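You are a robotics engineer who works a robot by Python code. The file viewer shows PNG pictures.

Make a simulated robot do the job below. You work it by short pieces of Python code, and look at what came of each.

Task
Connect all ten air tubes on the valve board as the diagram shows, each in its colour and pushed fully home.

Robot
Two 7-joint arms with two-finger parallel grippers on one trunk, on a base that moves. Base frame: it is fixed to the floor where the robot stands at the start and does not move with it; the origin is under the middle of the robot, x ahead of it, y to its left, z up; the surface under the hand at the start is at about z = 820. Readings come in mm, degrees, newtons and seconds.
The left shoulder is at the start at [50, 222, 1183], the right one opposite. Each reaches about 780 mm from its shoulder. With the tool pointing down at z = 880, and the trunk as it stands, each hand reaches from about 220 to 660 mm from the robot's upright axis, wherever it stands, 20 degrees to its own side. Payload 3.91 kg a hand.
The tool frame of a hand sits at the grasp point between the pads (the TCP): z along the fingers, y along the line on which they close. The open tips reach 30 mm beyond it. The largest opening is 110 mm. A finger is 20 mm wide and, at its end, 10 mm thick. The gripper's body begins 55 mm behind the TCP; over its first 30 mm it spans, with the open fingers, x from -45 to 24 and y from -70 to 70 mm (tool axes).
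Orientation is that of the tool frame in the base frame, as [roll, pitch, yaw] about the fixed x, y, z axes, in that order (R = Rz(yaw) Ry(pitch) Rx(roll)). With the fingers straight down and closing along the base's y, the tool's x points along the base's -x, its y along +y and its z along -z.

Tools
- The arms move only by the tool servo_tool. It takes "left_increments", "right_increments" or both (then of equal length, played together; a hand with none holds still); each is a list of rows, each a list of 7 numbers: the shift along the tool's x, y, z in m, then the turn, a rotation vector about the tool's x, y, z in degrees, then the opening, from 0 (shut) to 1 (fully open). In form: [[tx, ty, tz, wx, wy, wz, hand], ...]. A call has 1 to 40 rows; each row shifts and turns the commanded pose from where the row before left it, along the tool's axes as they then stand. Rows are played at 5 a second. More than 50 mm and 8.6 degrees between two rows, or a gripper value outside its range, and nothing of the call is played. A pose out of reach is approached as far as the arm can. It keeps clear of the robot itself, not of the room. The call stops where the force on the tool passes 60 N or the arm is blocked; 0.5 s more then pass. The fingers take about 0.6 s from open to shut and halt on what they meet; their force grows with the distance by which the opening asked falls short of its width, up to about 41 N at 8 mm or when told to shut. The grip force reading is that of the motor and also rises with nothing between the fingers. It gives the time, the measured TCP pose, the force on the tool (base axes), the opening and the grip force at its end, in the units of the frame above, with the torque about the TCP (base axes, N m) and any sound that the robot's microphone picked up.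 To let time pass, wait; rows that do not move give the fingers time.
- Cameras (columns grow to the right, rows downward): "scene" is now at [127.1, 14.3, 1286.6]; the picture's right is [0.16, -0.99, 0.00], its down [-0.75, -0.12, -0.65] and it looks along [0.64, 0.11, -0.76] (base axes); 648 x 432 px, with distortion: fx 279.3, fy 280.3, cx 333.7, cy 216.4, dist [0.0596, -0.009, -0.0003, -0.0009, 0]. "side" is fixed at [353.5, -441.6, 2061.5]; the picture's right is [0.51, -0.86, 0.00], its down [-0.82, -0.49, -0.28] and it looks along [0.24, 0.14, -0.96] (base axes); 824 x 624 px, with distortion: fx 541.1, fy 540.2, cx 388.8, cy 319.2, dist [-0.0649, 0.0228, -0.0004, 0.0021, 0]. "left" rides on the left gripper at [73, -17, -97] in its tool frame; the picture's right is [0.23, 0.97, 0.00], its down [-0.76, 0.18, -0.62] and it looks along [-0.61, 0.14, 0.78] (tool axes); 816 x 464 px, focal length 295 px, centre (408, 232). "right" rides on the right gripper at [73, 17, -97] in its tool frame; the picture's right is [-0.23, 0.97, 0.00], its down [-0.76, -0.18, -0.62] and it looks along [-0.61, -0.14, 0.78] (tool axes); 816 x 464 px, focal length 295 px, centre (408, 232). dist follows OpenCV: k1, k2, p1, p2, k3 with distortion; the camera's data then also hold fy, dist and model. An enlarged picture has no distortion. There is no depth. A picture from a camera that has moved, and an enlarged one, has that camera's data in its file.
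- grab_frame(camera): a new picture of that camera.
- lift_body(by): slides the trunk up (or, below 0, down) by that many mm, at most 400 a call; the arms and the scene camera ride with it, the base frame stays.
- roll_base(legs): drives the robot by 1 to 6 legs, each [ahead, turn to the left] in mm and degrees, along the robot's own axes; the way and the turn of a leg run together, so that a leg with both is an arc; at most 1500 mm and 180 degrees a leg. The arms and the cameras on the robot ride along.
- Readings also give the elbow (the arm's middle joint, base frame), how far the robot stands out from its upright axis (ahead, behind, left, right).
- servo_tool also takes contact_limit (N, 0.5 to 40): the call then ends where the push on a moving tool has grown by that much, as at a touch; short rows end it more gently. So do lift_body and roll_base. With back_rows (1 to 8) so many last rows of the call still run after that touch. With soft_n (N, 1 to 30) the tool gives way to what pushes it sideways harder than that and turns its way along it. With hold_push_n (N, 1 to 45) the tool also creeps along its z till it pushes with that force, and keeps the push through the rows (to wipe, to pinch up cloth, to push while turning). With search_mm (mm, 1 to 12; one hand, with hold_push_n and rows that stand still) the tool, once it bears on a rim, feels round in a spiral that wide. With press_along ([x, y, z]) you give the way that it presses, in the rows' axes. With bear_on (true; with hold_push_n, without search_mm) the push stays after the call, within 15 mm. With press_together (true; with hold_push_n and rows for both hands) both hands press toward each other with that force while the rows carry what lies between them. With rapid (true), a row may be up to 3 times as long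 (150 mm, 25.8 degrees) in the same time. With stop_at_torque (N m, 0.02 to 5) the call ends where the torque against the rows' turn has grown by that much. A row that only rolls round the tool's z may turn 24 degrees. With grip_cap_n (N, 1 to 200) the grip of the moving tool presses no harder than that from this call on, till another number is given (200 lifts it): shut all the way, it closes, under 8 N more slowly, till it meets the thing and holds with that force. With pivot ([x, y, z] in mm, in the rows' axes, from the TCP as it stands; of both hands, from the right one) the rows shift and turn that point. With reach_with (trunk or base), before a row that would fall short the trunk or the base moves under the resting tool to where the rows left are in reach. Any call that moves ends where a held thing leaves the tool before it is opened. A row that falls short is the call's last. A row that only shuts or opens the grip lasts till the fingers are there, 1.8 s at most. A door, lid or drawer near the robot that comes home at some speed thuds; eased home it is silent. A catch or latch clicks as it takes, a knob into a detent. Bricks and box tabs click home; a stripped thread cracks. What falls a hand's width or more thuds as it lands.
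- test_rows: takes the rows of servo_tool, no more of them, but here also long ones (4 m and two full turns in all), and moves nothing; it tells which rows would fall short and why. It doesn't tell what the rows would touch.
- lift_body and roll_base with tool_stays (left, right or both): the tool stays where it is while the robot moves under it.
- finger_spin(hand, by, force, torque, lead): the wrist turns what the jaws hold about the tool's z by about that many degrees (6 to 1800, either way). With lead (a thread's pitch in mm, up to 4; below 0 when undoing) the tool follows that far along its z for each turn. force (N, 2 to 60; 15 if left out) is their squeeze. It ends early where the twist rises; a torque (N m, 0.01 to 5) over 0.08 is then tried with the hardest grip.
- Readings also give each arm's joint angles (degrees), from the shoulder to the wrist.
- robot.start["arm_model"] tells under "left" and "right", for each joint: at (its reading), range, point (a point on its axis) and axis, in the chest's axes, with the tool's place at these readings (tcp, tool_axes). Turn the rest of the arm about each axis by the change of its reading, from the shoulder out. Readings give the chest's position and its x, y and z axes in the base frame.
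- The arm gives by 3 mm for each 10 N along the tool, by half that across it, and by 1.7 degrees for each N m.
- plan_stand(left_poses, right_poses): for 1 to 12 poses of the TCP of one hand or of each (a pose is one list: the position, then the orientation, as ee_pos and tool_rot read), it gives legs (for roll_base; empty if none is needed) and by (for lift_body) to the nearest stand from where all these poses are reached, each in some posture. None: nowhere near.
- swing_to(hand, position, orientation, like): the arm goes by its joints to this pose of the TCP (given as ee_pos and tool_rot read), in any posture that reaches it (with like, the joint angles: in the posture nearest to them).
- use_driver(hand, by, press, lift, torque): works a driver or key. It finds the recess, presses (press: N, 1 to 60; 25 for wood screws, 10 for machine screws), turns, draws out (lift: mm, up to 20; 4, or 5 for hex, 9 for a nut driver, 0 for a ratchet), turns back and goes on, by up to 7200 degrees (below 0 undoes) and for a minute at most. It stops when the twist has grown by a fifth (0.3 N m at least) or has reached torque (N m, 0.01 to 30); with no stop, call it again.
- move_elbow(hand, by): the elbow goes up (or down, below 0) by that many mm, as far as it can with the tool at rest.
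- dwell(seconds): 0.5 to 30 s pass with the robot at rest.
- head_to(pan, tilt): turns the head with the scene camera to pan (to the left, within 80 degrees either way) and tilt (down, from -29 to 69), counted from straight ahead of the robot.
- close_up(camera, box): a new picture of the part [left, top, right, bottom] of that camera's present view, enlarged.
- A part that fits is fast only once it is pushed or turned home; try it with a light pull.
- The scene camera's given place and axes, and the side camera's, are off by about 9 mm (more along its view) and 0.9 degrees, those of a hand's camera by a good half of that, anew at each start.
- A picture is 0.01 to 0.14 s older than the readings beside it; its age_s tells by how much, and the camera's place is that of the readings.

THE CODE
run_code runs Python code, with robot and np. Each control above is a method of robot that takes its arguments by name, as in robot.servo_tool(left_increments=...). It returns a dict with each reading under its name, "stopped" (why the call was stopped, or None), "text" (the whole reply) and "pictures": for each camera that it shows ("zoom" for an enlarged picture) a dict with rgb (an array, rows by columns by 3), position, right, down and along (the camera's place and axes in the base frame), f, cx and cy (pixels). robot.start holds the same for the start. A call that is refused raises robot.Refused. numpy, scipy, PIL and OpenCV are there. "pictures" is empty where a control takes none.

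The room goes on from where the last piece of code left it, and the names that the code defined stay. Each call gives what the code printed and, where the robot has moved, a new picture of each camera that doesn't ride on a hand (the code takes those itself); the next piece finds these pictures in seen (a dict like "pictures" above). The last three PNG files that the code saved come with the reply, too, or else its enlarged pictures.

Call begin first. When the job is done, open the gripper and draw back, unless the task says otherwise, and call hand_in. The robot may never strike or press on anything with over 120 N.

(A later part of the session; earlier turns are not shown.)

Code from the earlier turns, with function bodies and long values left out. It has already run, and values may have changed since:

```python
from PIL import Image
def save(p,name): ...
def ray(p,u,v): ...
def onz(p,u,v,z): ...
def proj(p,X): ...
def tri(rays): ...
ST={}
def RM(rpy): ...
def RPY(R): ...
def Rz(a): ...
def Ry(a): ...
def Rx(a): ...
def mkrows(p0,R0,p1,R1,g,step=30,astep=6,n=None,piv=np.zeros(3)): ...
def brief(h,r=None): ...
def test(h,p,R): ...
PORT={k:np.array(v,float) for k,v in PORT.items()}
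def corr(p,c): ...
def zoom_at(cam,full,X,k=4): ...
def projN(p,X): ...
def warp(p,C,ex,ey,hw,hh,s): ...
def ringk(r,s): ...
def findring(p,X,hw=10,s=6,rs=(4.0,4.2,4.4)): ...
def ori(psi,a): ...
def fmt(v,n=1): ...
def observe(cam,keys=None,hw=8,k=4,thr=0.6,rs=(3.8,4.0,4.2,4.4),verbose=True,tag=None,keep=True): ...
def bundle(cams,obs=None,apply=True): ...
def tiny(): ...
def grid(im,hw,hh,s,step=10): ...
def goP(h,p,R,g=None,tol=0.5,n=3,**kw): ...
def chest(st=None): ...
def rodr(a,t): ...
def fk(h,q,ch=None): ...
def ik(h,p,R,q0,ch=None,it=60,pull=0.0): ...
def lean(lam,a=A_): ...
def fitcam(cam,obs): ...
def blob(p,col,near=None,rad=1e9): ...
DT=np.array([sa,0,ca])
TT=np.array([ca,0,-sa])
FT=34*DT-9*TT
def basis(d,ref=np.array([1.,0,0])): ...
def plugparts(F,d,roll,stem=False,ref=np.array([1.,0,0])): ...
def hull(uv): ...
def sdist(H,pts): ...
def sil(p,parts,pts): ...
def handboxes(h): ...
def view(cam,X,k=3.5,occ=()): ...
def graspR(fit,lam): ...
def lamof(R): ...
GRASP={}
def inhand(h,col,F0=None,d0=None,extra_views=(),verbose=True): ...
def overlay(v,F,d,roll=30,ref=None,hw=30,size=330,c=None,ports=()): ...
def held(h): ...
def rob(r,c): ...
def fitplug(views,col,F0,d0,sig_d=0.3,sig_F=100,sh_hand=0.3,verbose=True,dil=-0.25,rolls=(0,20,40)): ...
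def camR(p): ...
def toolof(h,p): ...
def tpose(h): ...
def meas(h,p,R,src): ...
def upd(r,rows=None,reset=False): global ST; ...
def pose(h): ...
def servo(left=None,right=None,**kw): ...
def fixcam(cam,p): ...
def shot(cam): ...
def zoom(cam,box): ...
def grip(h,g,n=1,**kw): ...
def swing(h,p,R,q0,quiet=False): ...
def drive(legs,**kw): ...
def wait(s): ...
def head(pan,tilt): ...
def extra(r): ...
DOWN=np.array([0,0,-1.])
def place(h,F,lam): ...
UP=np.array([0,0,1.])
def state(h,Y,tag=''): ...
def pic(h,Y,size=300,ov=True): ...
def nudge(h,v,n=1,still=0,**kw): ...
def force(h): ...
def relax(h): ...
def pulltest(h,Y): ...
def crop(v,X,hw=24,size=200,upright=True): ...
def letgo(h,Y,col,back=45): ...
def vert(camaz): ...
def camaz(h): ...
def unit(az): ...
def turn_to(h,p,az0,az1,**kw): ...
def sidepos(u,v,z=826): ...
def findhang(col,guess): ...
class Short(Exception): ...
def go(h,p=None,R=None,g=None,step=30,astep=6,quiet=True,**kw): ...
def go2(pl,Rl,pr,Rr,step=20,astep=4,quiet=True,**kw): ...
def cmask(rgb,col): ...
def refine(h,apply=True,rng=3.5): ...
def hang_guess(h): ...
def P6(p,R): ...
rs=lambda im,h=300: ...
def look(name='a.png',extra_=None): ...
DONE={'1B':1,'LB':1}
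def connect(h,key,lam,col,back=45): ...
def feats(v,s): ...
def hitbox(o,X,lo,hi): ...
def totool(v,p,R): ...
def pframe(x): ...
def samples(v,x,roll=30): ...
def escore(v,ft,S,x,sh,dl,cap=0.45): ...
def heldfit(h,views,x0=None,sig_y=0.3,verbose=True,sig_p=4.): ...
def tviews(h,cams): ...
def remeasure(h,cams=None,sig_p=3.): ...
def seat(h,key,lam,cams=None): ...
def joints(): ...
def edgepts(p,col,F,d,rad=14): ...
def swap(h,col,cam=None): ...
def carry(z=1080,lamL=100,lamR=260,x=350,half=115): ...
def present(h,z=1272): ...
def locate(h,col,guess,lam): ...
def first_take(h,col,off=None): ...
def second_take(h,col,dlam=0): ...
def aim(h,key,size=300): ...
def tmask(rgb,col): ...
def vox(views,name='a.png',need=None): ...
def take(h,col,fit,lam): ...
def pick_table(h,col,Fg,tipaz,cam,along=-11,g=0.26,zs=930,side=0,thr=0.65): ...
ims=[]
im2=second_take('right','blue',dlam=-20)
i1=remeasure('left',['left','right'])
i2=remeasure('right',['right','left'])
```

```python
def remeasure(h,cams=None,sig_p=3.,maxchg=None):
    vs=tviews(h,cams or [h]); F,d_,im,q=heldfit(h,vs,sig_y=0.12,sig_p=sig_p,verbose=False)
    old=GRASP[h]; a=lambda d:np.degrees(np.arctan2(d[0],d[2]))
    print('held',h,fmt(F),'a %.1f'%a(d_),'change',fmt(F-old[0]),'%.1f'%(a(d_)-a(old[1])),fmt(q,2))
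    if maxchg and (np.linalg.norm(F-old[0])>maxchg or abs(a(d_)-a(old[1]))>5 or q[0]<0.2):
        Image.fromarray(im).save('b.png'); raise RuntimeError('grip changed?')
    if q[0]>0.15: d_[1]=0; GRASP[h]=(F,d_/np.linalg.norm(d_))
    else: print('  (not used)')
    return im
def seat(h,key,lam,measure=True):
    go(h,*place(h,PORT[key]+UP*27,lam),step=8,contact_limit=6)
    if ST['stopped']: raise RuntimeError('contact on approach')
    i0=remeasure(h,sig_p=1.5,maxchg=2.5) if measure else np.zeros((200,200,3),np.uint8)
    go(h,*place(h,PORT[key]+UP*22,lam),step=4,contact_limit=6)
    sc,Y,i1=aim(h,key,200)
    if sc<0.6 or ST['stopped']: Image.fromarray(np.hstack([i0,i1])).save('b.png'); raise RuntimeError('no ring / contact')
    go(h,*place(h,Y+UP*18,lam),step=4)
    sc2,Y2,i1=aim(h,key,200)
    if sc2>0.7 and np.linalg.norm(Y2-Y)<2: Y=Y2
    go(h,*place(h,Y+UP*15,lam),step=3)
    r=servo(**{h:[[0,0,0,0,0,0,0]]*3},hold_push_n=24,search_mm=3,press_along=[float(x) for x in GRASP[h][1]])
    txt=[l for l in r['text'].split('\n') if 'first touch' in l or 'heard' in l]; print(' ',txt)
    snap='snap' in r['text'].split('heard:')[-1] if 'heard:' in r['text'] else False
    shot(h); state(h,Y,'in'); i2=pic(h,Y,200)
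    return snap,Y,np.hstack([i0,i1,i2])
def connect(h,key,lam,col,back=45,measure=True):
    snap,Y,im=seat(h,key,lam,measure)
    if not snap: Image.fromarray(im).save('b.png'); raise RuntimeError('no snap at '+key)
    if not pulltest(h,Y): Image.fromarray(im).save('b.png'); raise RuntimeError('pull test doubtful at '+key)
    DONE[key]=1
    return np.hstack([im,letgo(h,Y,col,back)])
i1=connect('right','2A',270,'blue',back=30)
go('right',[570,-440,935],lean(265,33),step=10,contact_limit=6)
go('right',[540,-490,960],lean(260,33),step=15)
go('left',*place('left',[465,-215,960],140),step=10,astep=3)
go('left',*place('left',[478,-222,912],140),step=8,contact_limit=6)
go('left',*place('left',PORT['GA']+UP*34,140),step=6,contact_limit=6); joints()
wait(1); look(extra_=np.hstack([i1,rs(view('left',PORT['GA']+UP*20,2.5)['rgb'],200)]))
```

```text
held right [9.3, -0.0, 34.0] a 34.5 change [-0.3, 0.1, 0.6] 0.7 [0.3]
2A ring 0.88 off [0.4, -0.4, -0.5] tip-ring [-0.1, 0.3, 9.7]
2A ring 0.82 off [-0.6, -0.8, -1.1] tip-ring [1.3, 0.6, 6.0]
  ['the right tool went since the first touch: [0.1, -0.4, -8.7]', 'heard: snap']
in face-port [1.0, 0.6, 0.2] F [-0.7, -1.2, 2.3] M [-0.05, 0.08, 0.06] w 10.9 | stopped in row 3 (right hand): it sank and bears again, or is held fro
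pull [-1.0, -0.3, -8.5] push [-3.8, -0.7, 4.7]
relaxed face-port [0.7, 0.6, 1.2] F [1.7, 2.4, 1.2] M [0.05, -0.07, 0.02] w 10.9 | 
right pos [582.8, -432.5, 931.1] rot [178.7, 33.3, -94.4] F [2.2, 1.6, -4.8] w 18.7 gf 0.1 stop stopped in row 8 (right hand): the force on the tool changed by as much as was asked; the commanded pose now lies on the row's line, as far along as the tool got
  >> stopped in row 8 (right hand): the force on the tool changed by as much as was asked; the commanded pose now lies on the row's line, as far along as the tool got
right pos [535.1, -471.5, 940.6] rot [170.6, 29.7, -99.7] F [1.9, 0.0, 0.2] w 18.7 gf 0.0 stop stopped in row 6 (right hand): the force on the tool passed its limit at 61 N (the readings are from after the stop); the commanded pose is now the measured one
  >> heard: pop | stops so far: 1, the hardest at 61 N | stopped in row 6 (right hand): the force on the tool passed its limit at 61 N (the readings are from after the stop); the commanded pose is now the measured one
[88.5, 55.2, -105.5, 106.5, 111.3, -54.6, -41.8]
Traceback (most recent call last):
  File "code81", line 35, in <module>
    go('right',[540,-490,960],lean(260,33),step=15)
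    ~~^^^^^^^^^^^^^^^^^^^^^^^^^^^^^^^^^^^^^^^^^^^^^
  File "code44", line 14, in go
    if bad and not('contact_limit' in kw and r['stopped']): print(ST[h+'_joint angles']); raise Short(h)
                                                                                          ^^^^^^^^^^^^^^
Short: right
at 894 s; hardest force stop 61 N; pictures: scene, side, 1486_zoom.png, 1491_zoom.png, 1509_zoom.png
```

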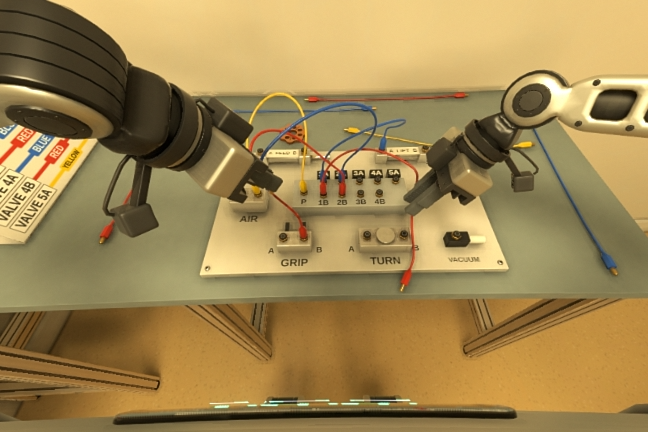

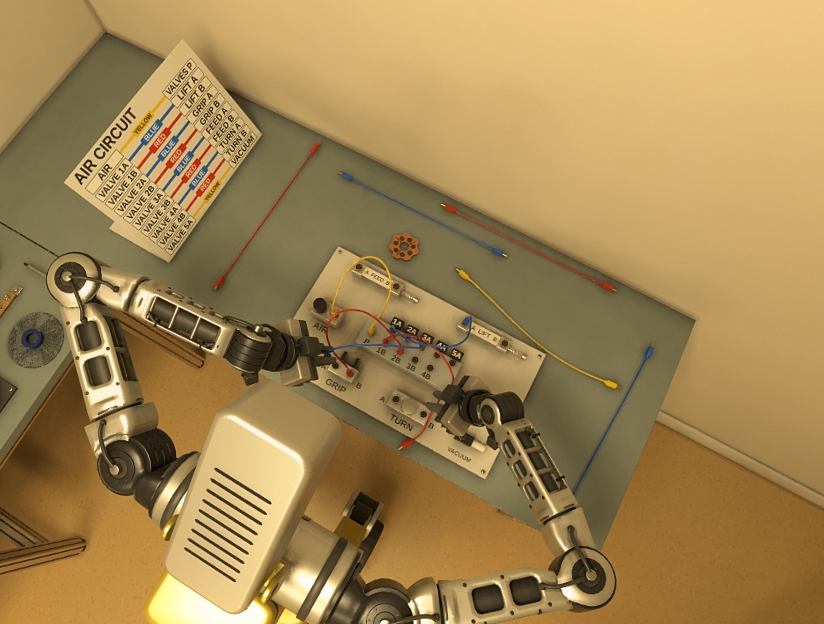

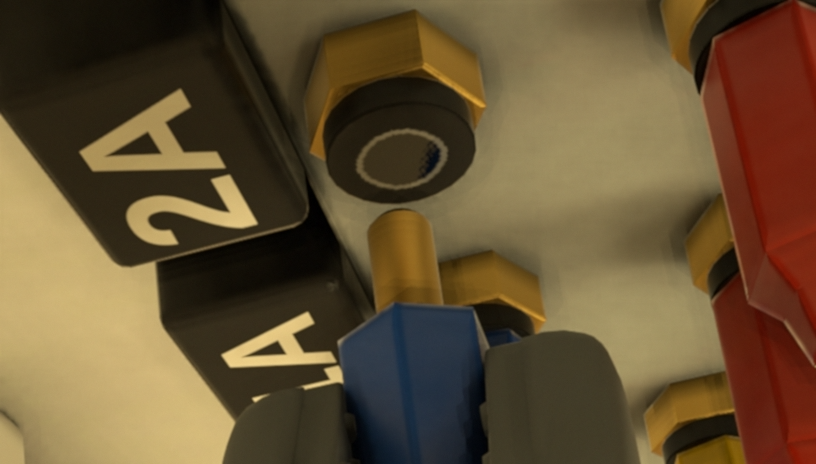

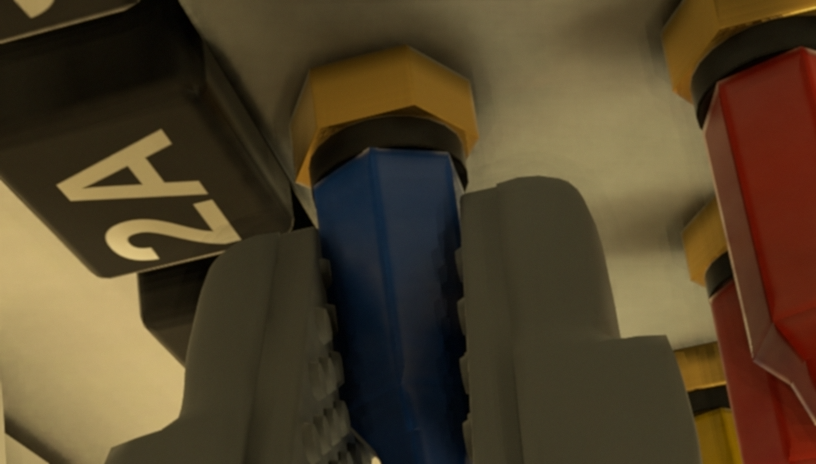

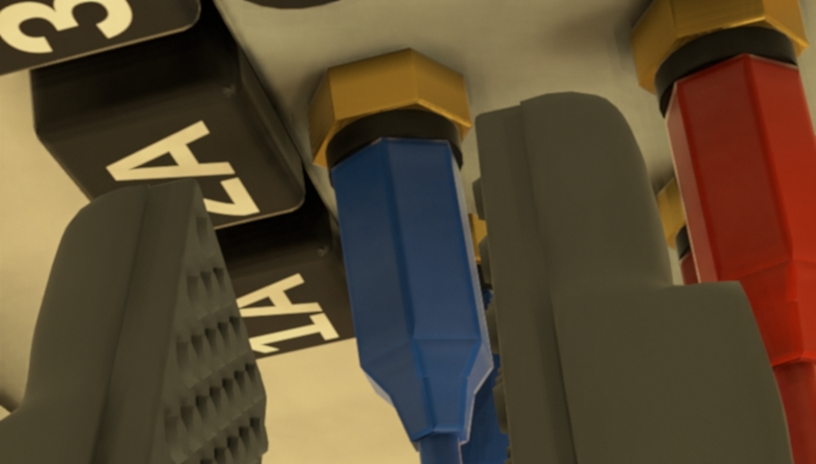

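```python
DONE.pop('LB',None)
_go=go
def go(h,p=None,R=None,g=None,allow=False,**kw):
    r=_go(h,p,R,g,**kw)
    if r['stopped'] and not allow: raise RuntimeError('stopped: '+r['stopped'][:60])
    return r
wait(0.5); brief('right'); brief('left')
save(view('scene',np.array([580,-400,880.]),2.4),'a.png'); save(view('side',np.array([580,-400,900.]),3.6),'b.png'); save(shot('right'),'c.png')
```

```text
right pos [535.4, -473.7, 942.0] rot [171.7, 30.1, -99.6] F [-0.1, 0.4, 0.2] w 18.7 gf 0.1 stop None
left pos [477.6, -231.9, 1053.6] rot [179.8, 32.4, 134.7] F [0.0, 0.3, 0.7] w 10.9 gf 40.7 stop None
at 895 s; pictures: scene, side, a.png, b.png, c.png
```

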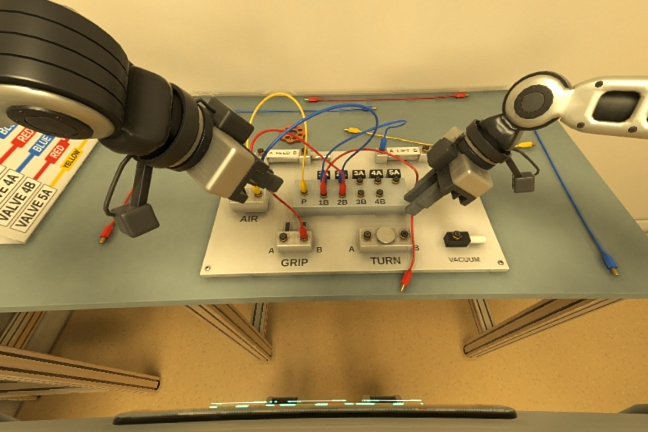

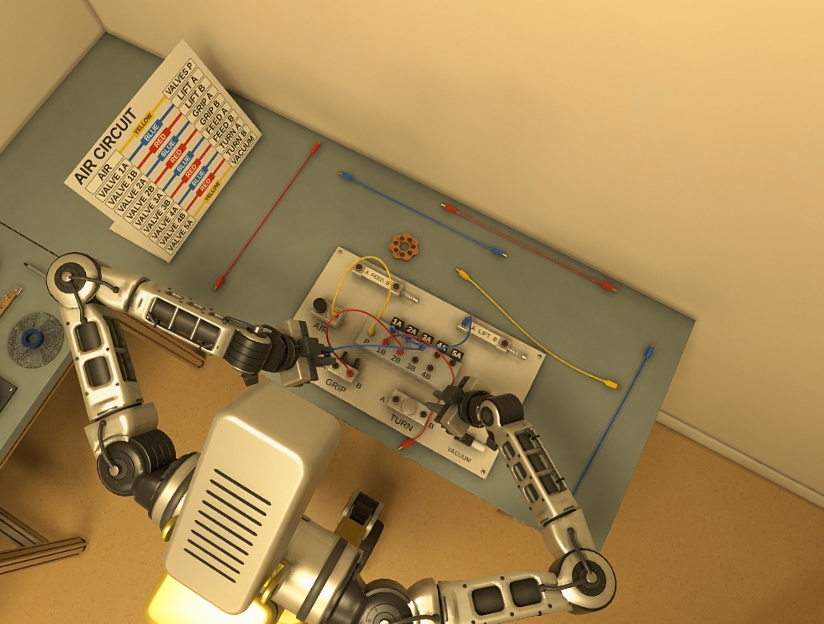

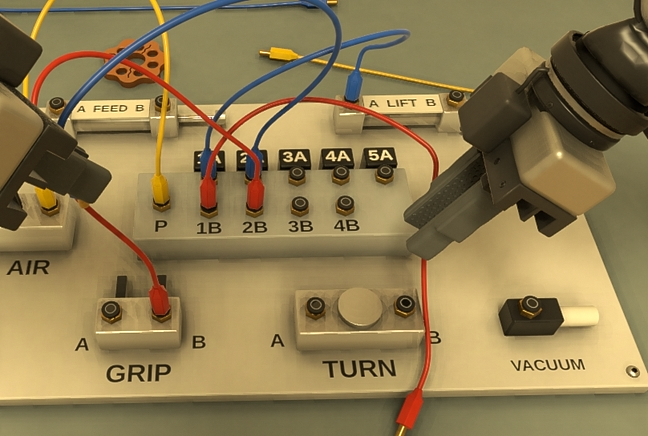

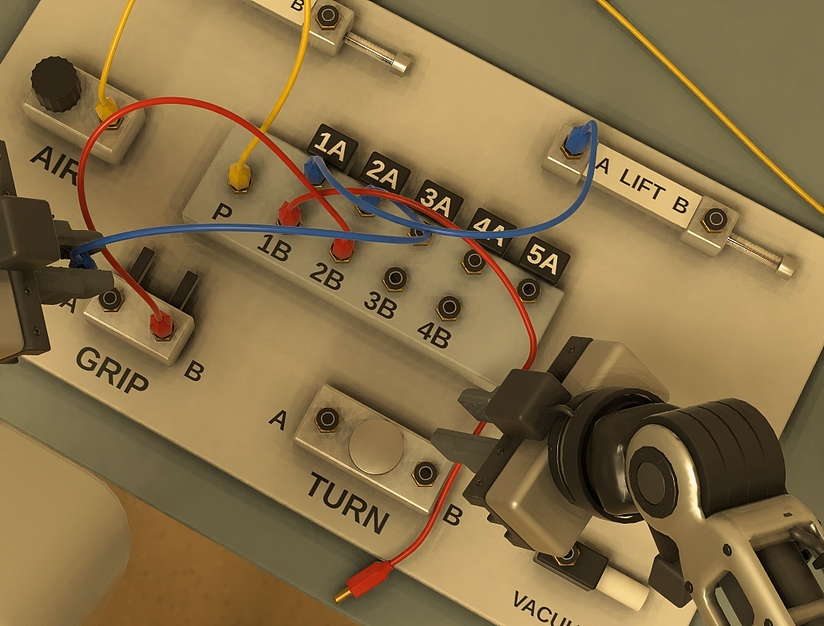

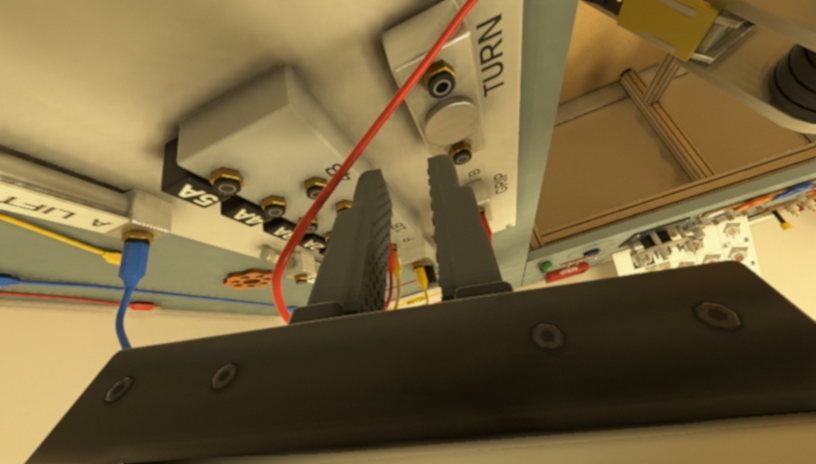

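```python
_go2=go2
def pick_table(h,col,Fg,tipaz,cam,along=-11,g=0.26,zs=930,side=0,thr=0.65,zp=826):
    Fg=np.array(Fg,float); d=unit(tipaz); R=vert(cam); off=R[:,0]*15
    go(h,[*(Fg-11*d+off)[:2],zs],R,g=0.7)
    f=shot(h); z=zoom_at(h,f,Fg-11*d,3); b,w=blob(z,col,proj(z,Fg-11*d),110); X=onz(z,*b,zp); F0=X+11*d; print('blob',fmt(X))
    ft=fitplug([view(h,X,4,(h,))],col,F0,d,sig_d=0.15,sig_F=1.5)
    if ft['q'][0][1]<thr: Image.fromarray(ft['im']).save('a.png'); raise RuntimeError('bad fit')
    v=shot(h); F=ft['F']; F=v['position']+(F-v['position'])*(zp-v['position'][2])/(F[2]-v['position'][2])
    az=np.degrees(np.arctan2(ft['d'][1],ft['d'][0])); daz=(az-tipaz+180)%360-180; R=vert(cam+daz); T=F+along*unit(az)+side*unit(az+90)
    go(h,[T[0],T[1],zp+49],R,g=g,step=15)
    r=go(h,[T[0],T[1],zp+26],R,step=4,contact_limit=5,allow=True)
    if r['stopped'] and pose(h)[0][2]>zp+28.5: save(view(h,F,4),'a.png'); raise RuntimeError('touched early')
    grip(h,0); print('width',ST[h+'_gripper_width'],ST[h+'_grip_force'],ST[h+'_contact_force'])
    im=np.hstack([ft['im'],crop(view(h,F,4),F,30,200,False)])
    if ST[h+'_gripper_width']<3: Image.fromarray(im).save('a.png'); raise RuntimeError('empty')
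    return im
p,R=pose('right'); go('right',p+[0,-15,50],R,step=8,contact_limit=5)
go('right',[520,-560,1020],lean(260,30),step=12,contact_limit=5)
go('left',*place('left',[465,-215,960],140),step=10,astep=3,contact_limit=6)
go('left',*place('left',[478,-222,912],140),step=8,contact_limit=6)
go('left',*place('left',PORT['GA']+UP*34,140),step=6,contact_limit=6); joints()
wait(1); look(extra_=np.hstack([rs(view('left',PORT['GA']+UP*20,2.5)['rgb'],200),crop(view('right',PORT['LB'],6),PORT['LB'],20),crop(view('scene',PORT['LB'],6),PORT['LB'],20),crop(view('scene',PORT['1B'],6),PORT['1B']+UP*8,20)]))
```

```text
qL [89.0, 49.0, -113.0, 134.0, 43.0, -53.0, 60.0] qR [96.0, 76.0, -99.0, 117.0, 110.0, -63.0, -44.0]
at 910 s; pictures: scene, side, a.png
```

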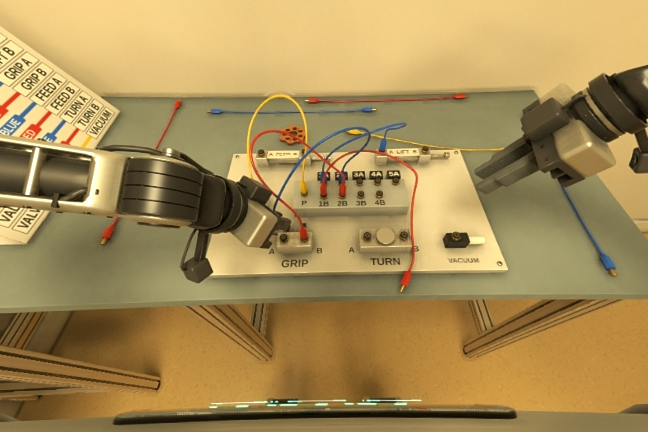

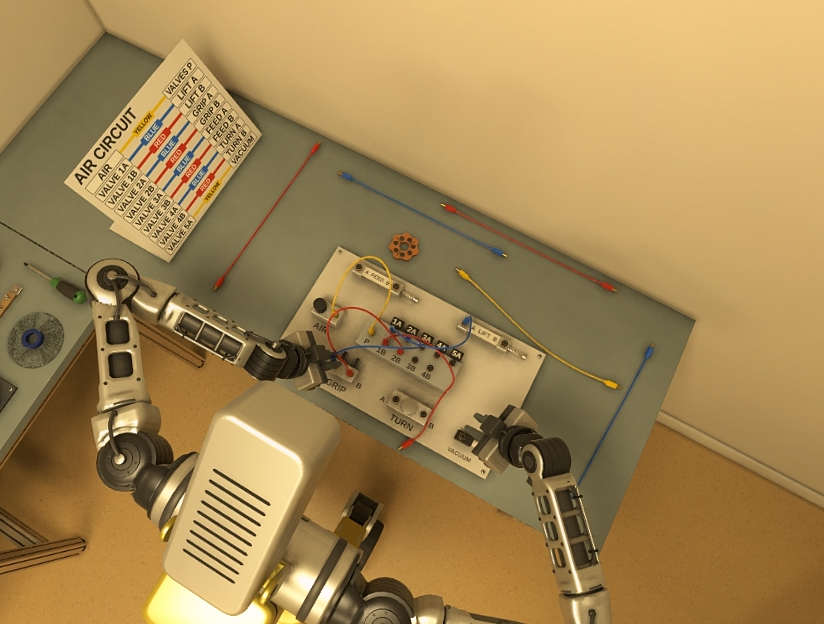

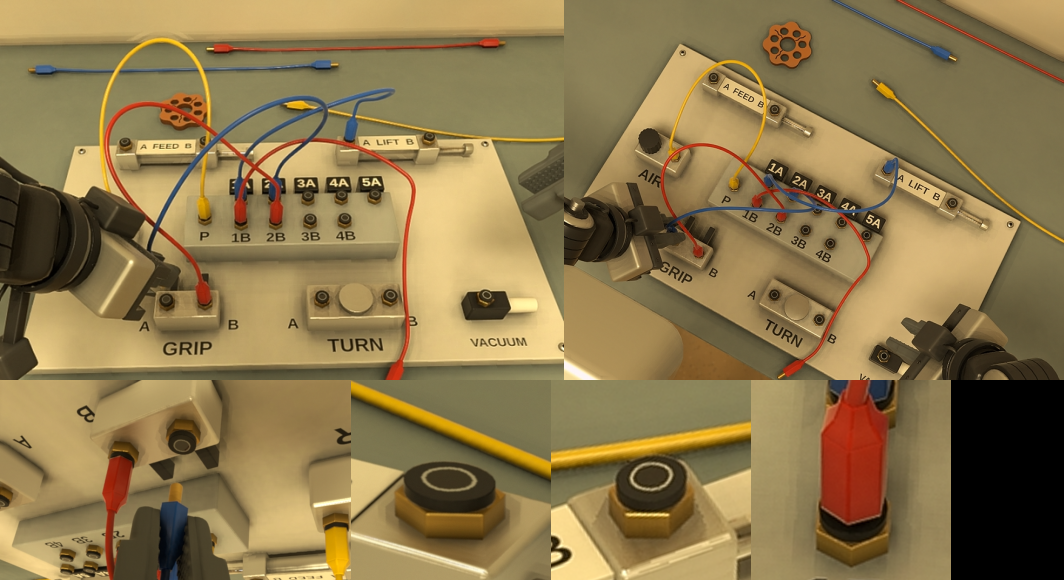

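```python
go('left',*place('left',[470,-215,935],145),step=8,contact_limit=6)
go('left',*place('left',[470,-120,975],165),step=12,astep=3,contact_limit=6)
go('left',*place('left',[465,-180,950],190),step=10,astep=3,contact_limit=6)
go('left',*place('left',[478,-228,912],190),step=8,contact_limit=6)
go('left',*place('left',PORT['GA']+UP*34,188),step=6,contact_limit=6); joints()
wait(1); look(extra_=rs(view('left',PORT['GA']+UP*20,2.5)['rgb'],200))
```

```text
left pos [462.3, -195.3, 973.6] rot [-179.8, 32.4, 148.2] F [-0.3, 1.1, -0.9] w 10.9 gf 40.7 stop None
  >> left hand out of reach, approached as far as the arm can: row 2 (row 2: joint 4 at its end (1 is at the shoulder); short by 6.0 mm and 1.0 degrees) | stops so far: 1, the hardest at 61 N
[92.6, 56.8, -112.1, 143.6, 44.4, -60.9, 66.5]
Traceback (most recent call last):
  File "code84", line 3, in <module>
    go('left',*place('left',[470,-120,975],165),step=12,astep=3,contact_limit=6)
    ~~^^^^^^^^^^^^^^^^^^^^^^^^^^^^^^^^^^^^^^^^^^^^^^^^^^^^^^^^^^^^^^^^^^^^^^^^^^
  File "code82", line 5, in go
    r=_go(h,p,R,g,**kw)
  File "code44", line 14, in go
    if bad and not('contact_limit' in kw and r['stopped']): print(ST[h+'_joint angles']); raise Short(h)
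                                                                                          ^^^^^^^^^^^^^^
Short: left
at 914 s; pictures: scene, side
```

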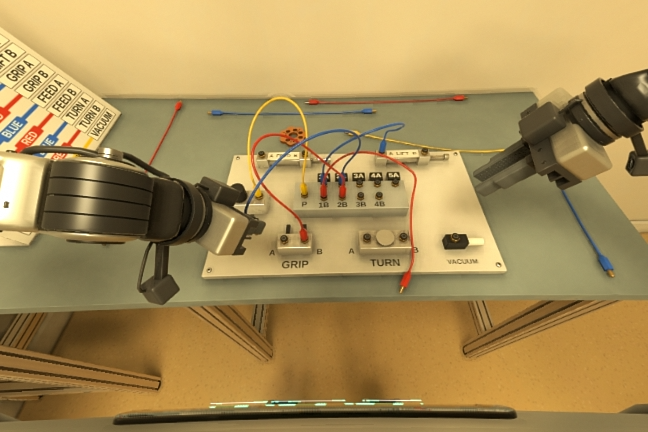

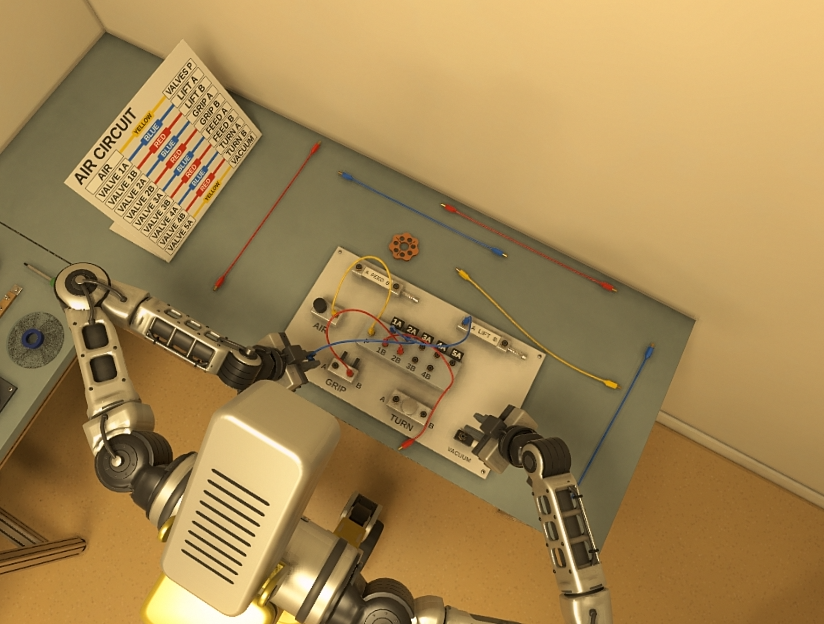

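```python
def extra(r):
    keys=('time','left_','right_','trunk travel','robot x','stands out','chest ','head pan','left joints allow','right joints allow','stops so far')
    s=[l for l in r['text'].split('\n') if not l.startswith(keys)]
    if s: print('  >>',' | '.join(s))
drive([[-90,0]],tool_stays='both'); head(0,50)
go('left',*place('left',[490,-90,985],170),step=12,astep=3,contact_limit=6)
go('left',*place('left',[470,-180,950],190),step=10,astep=3,contact_limit=6)
go('left',*place('left',[478,-228,912],190),step=8,contact_limit=6)
go('left',*place('left',PORT['GA']+UP*34,188),step=6,contact_limit=6); joints()
wait(1); look(extra_=rs(view('left',PORT['GA']+UP*20,2.5)['rgb'],200))
```

```text
base [36.2, -326.7, 0.9] None
qL [86.0, 28.0, -107.0, 114.0, 46.0, -79.0, 102.0] qR [93.0, 61.0, -97.0, 94.0, 114.0, -65.0, -52.0]
at 932 s; pictures: scene, side, a.png
```

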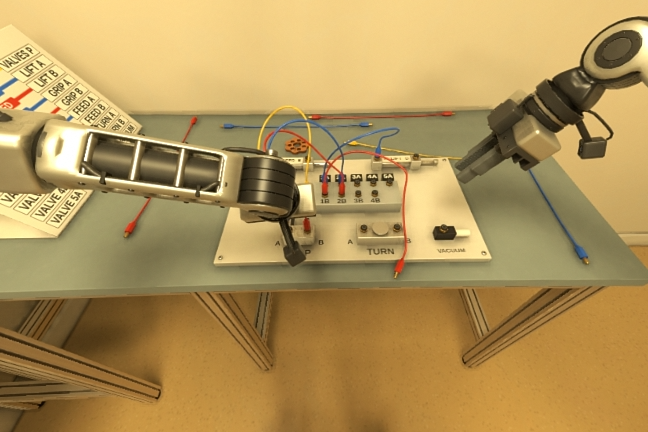

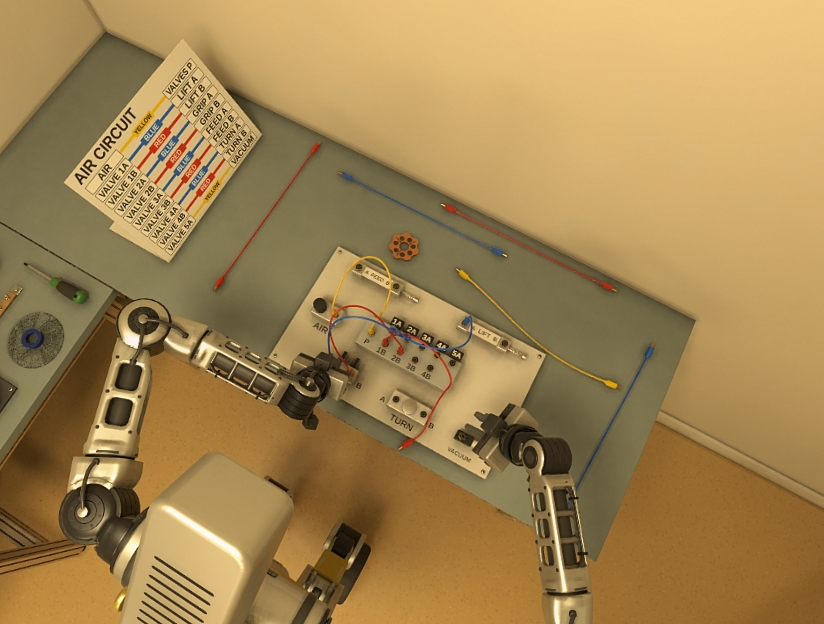

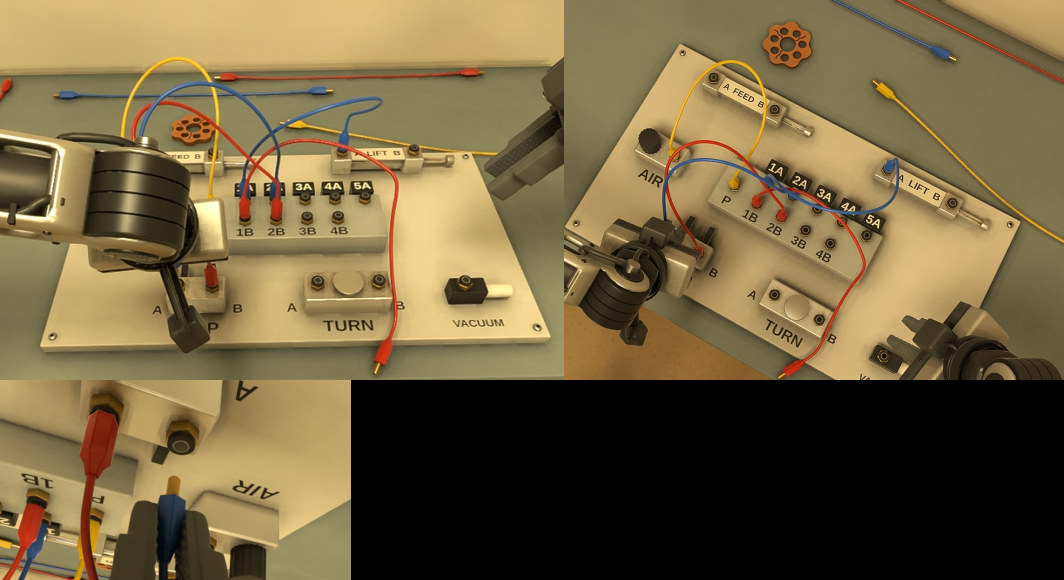

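```python
def letgo(h,Y,col,back=50):
    grip(h,0.17); p,R=pose(h); t=R@TT; t[2]=0; t/=np.linalg.norm(t)
    go(h,p+UP*7+t*18,R,step=5,contact_limit=5)
    go(h,p+UP*14+t*back,R,step=8,contact_limit=5)
    return crop(view(h,Y+UP*8,6),Y+UP*8)
i1=connect('left','GA',188,'blue',back=60)
go('left',[420,-260,960],lean(170,20),step=12,contact_limit=5)
X=np.array([430,-445,830.]); a=view('scene',X,6); b=view('side',X,6)
go('left',[410,-380,950],vert(120),step=15,contact_limit=5); c=view('left',X,3); VL=c
Image.fromarray(np.hstack([i1[:,400:],crop(a,X,60,200,False),crop(b,X,60,200,False),crop(c,X,60,200,False)])).save('a.png')
bs=[blob(v,'red',proj(v,X),v['f']*40/np.linalg.norm(X-v['position']))[0] for v in(a,b,c)]; Xr,e=tri([ray(v,*q) for v,q in zip((a,b,c),bs)]); print(Xr,e); joints()
```

```text
held left [9.3, 0.0, 33.1] a 31.6 change [0.2, -0.0, 0.8] -0.8 [0.32]
GA ring 0.84 off [-0.1, 0.7, 0.1] tip-ring [0.0, -0.7, 8.9]
GA ring 0.59 off [0.4, 1.1, 0.9] tip-ring [-0.7, -0.4, 4.2]
  ['the left tool went since the first touch: [-0.5, -0.5, -8.5]', 'heard: snap']
in face-port [-0.1, 0.3, 0.1] F [-1.3, 1.1, 2.2] M [-0.03, 0.13, 0.02] w 10.9 | stopped in row 3 (left hand): it sank and bears again, or is held from
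pull [-0.5, -2.1, -5.5] push [-1.8, -0.2, 7.7]
relaxed face-port [0.2, -0.2, 0.5] F [1.3, 0.2, 0.2] M [-0.02, -0.03, 0.05] w 10.9 | 
[ 436.4 -457.   818.8] [5.913929776508676, 1.878318417565201, 5.298424432482458]
qL [87.0, 5.0, -99.0, 93.0, 87.0, -80.0, 28.0] qR [92.0, 61.0, -96.0, 94.0, 114.0, -65.0, -52.0]
at 958 s; pictures: scene, side, a.png
```

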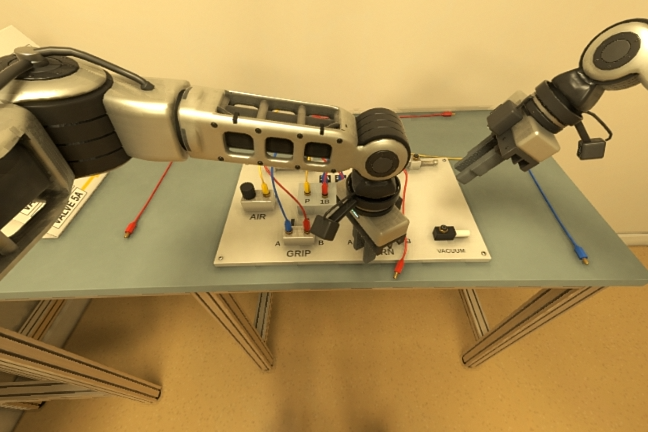

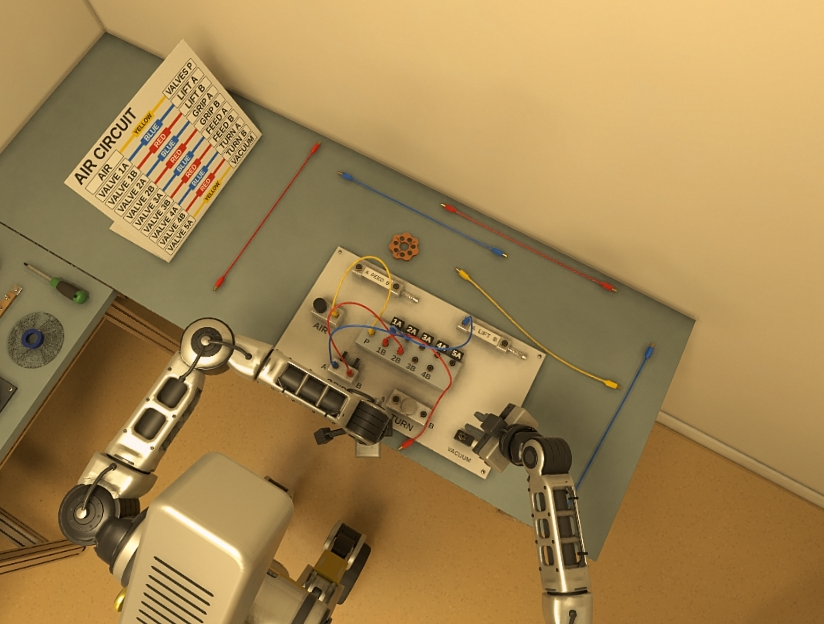

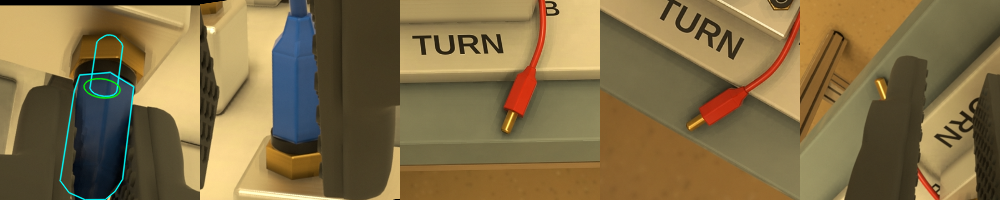

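```python
X0=tri([ray(a,*bs[0]),ray(b,*bs[1])])[0]; print(X0); V=[]
for dy in(30,-25):
    go('left',[420,X0[1]+dy,915],vert(165),g=1,step=12,contact_limit=5); V.append(view('left',X0,3.5,('left',)))
d0=unit(163)*np.cos(.25)-UP*np.sin(.25)
ftP=fitplug(V,'red',X0+9*d0,d0,sig_d=0.2); Image.fromarray(ftP['im']).save('a.png'); joints()
```

```text
[ 433.8 -457.4  833.3]
fit F [424.5, -451.8, 826.3] d [-0.827, 0.439, -0.352] roll 58 [(204, 1.0, [-0.1, -0.3, -0.2]), (207, 1.0, [0.1, 0.3, -0.3])]
qL [82.0, -16.0, -100.0, 66.0, 86.0, -80.0, 67.0] qR [92.0, 61.0, -96.0, 94.0, 114.0, -65.0, -52.0]
at 964 s; pictures: scene, side, a.png
```

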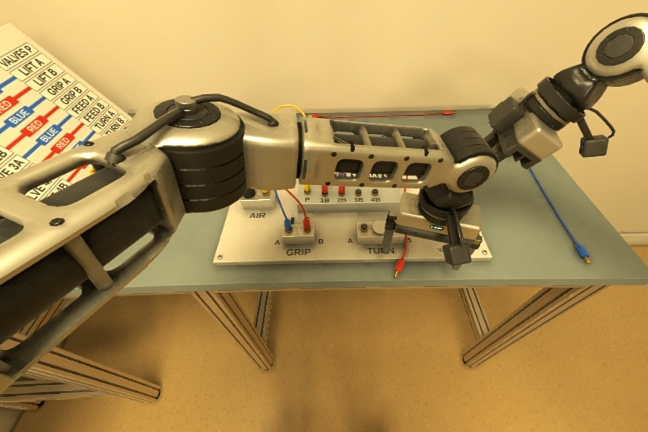

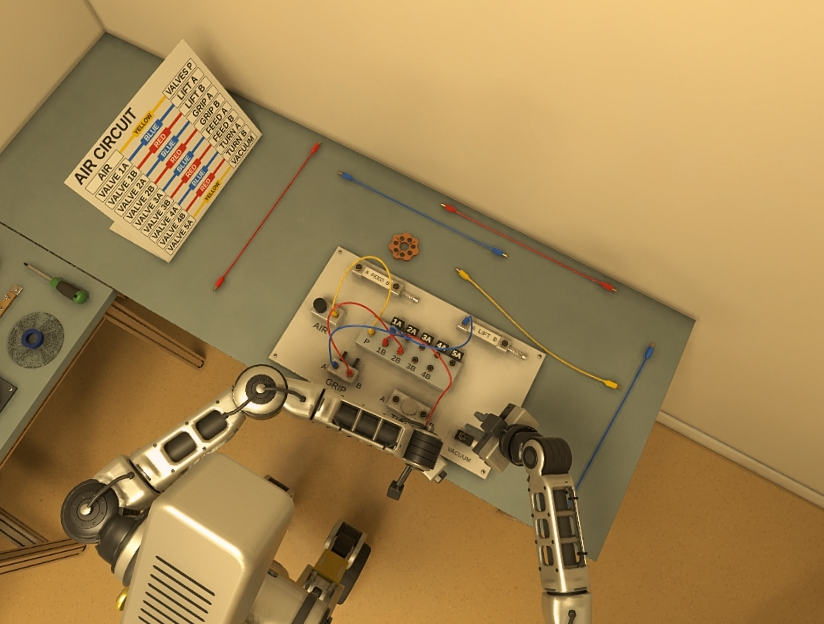

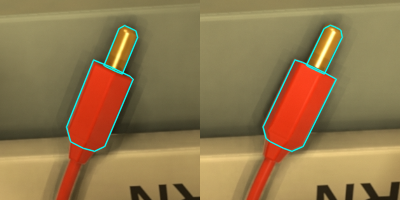

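```python
F=ftP['F']; d=ftP['d']; az=np.degrees(np.arctan2(d[1],d[0])); R=vert(az); T=F+13.5*unit(az)
go('left',[T[0],T[1],880],R,g=0.2,step=12,contact_limit=5)
r=go('left',[T[0],T[1],847],R,step=2,contact_limit=3,allow=True); nudge('left',UP*0.8)
grip('left',0); brief('left'); p,R=pose('left'); Fs=R.T@(F-p); ds=R.T@d; print(Fs,ds)
assert 3<ST['left_gripper_width']<7
go('left',p+[5,0,45],R,step=6,contact_limit=5)
def stempose(Fw,az_z):
    Rw=vert(az_z+180)@Ry(0); 
    x=ds/np.linalg.norm(ds); x[1]=0; x/=np.linalg.norm(x); y=np.array([0,1.,0]); z=np.cross(x,y)
    zw=unit(az_z); Rw=np.stack([DOWN,np.cross(zw,DOWN),zw],1)@np.stack([x,y,z],1).T
    return np.array(Fw,float)-Rw@Fs,Rw
pS,RS_=stempose([475,-440,965],320); print(pS,RPY(RS_),RS_[:,2],ik('left',pS,RS_,ST['left_joint angles']))
go('left',[430,-440,960],R,step=10,contact_limit=5)
go('left',pS,RS_,step=10,astep=3,contact_limit=5); joints(); wait(1)
look(extra_=rs(view('scene',np.array([475,-440,970.]),5)['rgb'],250))
```

```text
left pos [411.7, -446.1, 849.2] rot [-179.9, -0.1, 152.0] F [-1.1, -0.5, 0.2] w 21.9 gf 0.0 stop stopped in row 17 (left hand): the force on the tool changed by as much as was asked; the commanded pose now lies on the row's line, as far along as the tool got
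  >> stopped in row 17 (left hand): the force on the tool changed by as much as was asked; the commanded pose now lies on the row's line, as far along as the tool got
left pos [412.4, -446.2, 851.1] rot [-179.9, 0.0, 152.0] F [0.3, -0.8, -0.4] w 4.5 gf 40.9 stop None
[-13.7   1.   24.2] [0.9 0.  0.4]
[ 453.3 -423.1  960.7] [180.   69.3 140. ] [ 0.7 -0.6 -0.4] (array([  75.3,   15.1, -112.7,  112.3,  -10.5,  -59.1,   99.2]), 0.0942147477474506, array([ 360.1,  -40.3, 1124.7]))
qL [73.0, 16.0, -110.0, 113.0, -11.0, -59.0, 96.0] qR [93.0, 61.0, -98.0, 94.0, 114.0, -64.0, -52.0]
at 983 s; pictures: scene, side, a.png
```

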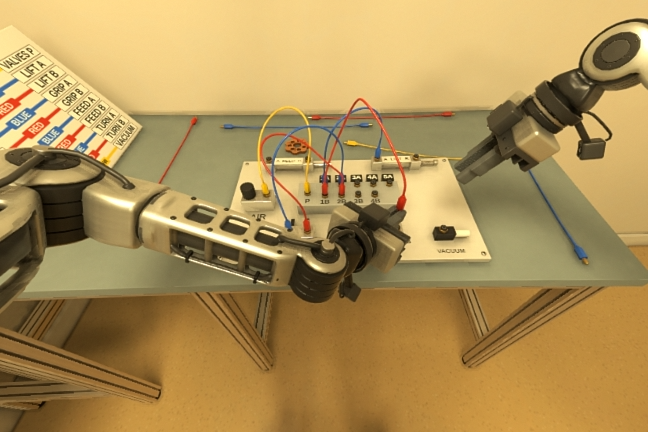

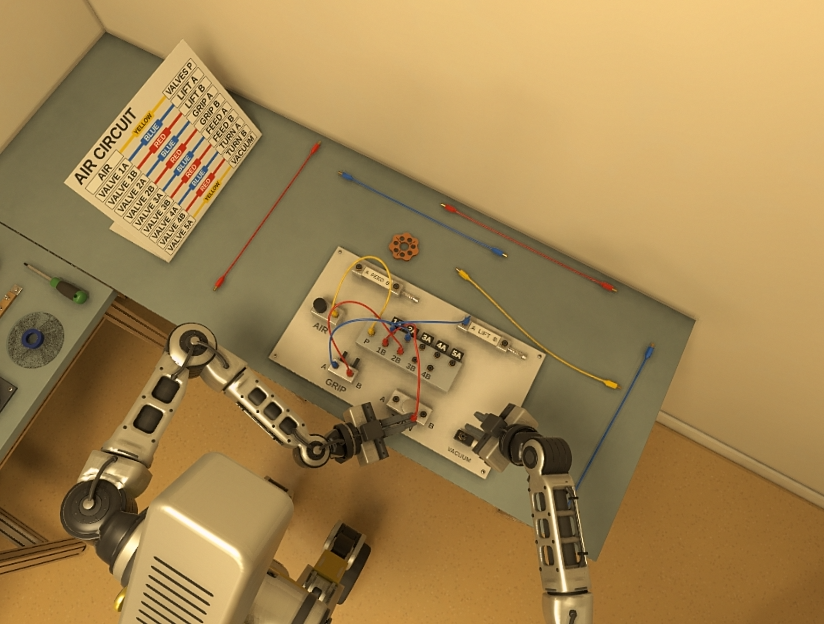

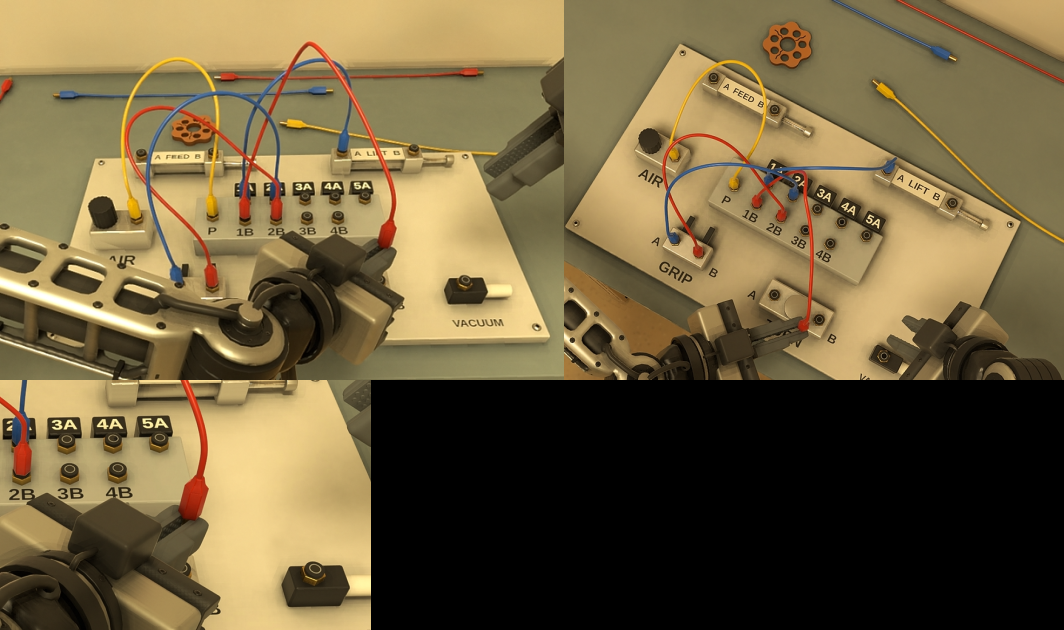

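```python
p,R=pose('left'); Fw=p+R@Fs; Rr=lean(295); t=Rr@TT; V=[]
go('right',Fw+t*75+UP*50-Rr@FT,Rr,g=0.9,step=15)
for s in(-1,1):
    go('right',Fw+t*48+Rr[:,1]*30*s+UP*30-Rr@FT,Rr,contact_limit=5); V.append(view('right',Fw+UP*10,3.5,('right',)))
ftP=fitplug(V,'red',Fw,DOWN,sig_d=0.15); print(Fw); Image.fromarray(ftP['im']).save('a.png'); print(lamof(graspR(ftP,295)))
```

```text
fit F [473.6, -441.5, 963.7] d [-0.041, 0.023, -0.999] roll 41 [(219, 0.97, [0.2, -0.2, -0.1]), (218, 0.95, [-0.2, 0.2, -0.1])]
[ 475.2 -440.3  965. ]
318.6554941836505
at 991 s; pictures: scene, side, a.png
```

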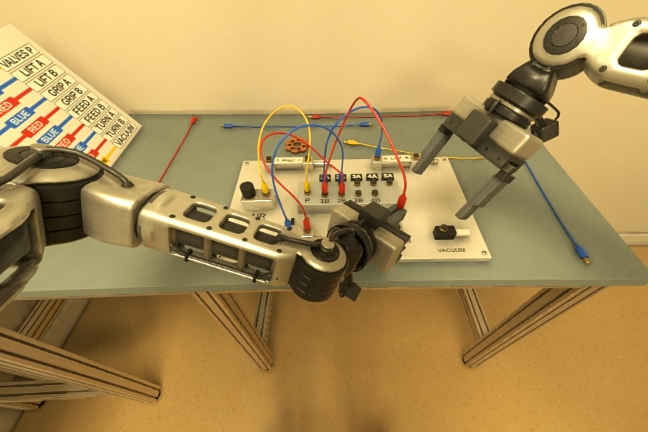

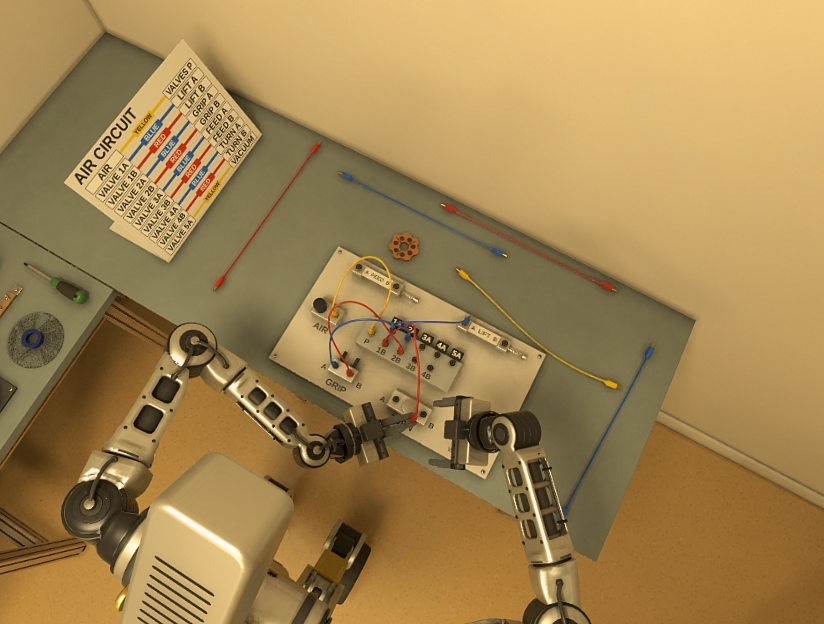

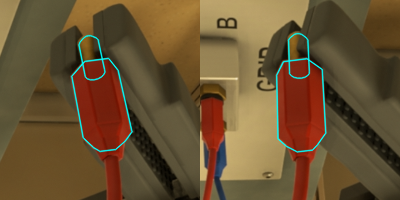

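```python
Rg=graspR(ftP,265); want=38*DT-8*TT; t=Rg@TT; pg=ftP['F']-Rg@want; print(lamof(Rg))
go('right',pg+t*45+UP*15,Rg,g=0.2,contact_limit=5); go('right',pg+t*25,Rg,contact_limit=4); go('right',pg,Rg,step=4,contact_limit=3)
v=view('right',ftP['F']+UP*10,4,('right',)); f2=fitplug([v],'red',ftP['F'],ftP['d'],sig_d=0.03,sig_F=1.,rolls=(ftP['roll'],),sh_hand=0.1)
p,R=pose('right'); Ft=R.T@(f2['F']-p); dt=R.T@f2['d']; print(Ft,want,dt)
if abs(Ft[1])>0.5: nudge('right',R[:,1]*Ft[1])
grip('right',0); brief('right'); assert 10<ST['right_gripper_width']<13
grip('left',0.2); Ft[1]=0; dt[1]=0; GRASP['right']=(Ft,dt/np.linalg.norm(dt))
p,R=pose('left'); go('left',p-R[:,2]*25-UP*6,R,step=5,contact_limit=5); go('left',p-R[:,2]*70-UP*10+[0,20,0],R,step=10,contact_limit=5)
i1=remeasure('right',['right','left']); Image.fromarray(np.hstack([f2['im'],i1])).save('a.png'); joints()
```

```text
258.6500829687833
fit F [474.1, -441.4, 963.5] d [-0.038, 0.027, -0.999] roll 42 [(184, 0.88, [0.0, -0.0, -0.3])]
[12.3 -0.3 37.5] [12.1  0.  36.9] [ 0.5 -0.   0.9]
right pos [474.3, -449.1, 1002.0] rot [176.9, 30.6, -103.1] F [0.3, 0.6, 0.3] w 10.9 gf 41.2 stop None
held right [12.7, -0.2, 35.6] a 31.1 change [0.4, -0.2, -1.8] 1.4 [0.36, 0.21]
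qL [72.0, 28.0, -113.0, 130.0, -16.0, -64.0, 95.0] qR [88.0, 53.0, -96.0, 108.0, 103.0, -57.0, -27.0]
at 1001 s; pictures: scene, side, a.png
```

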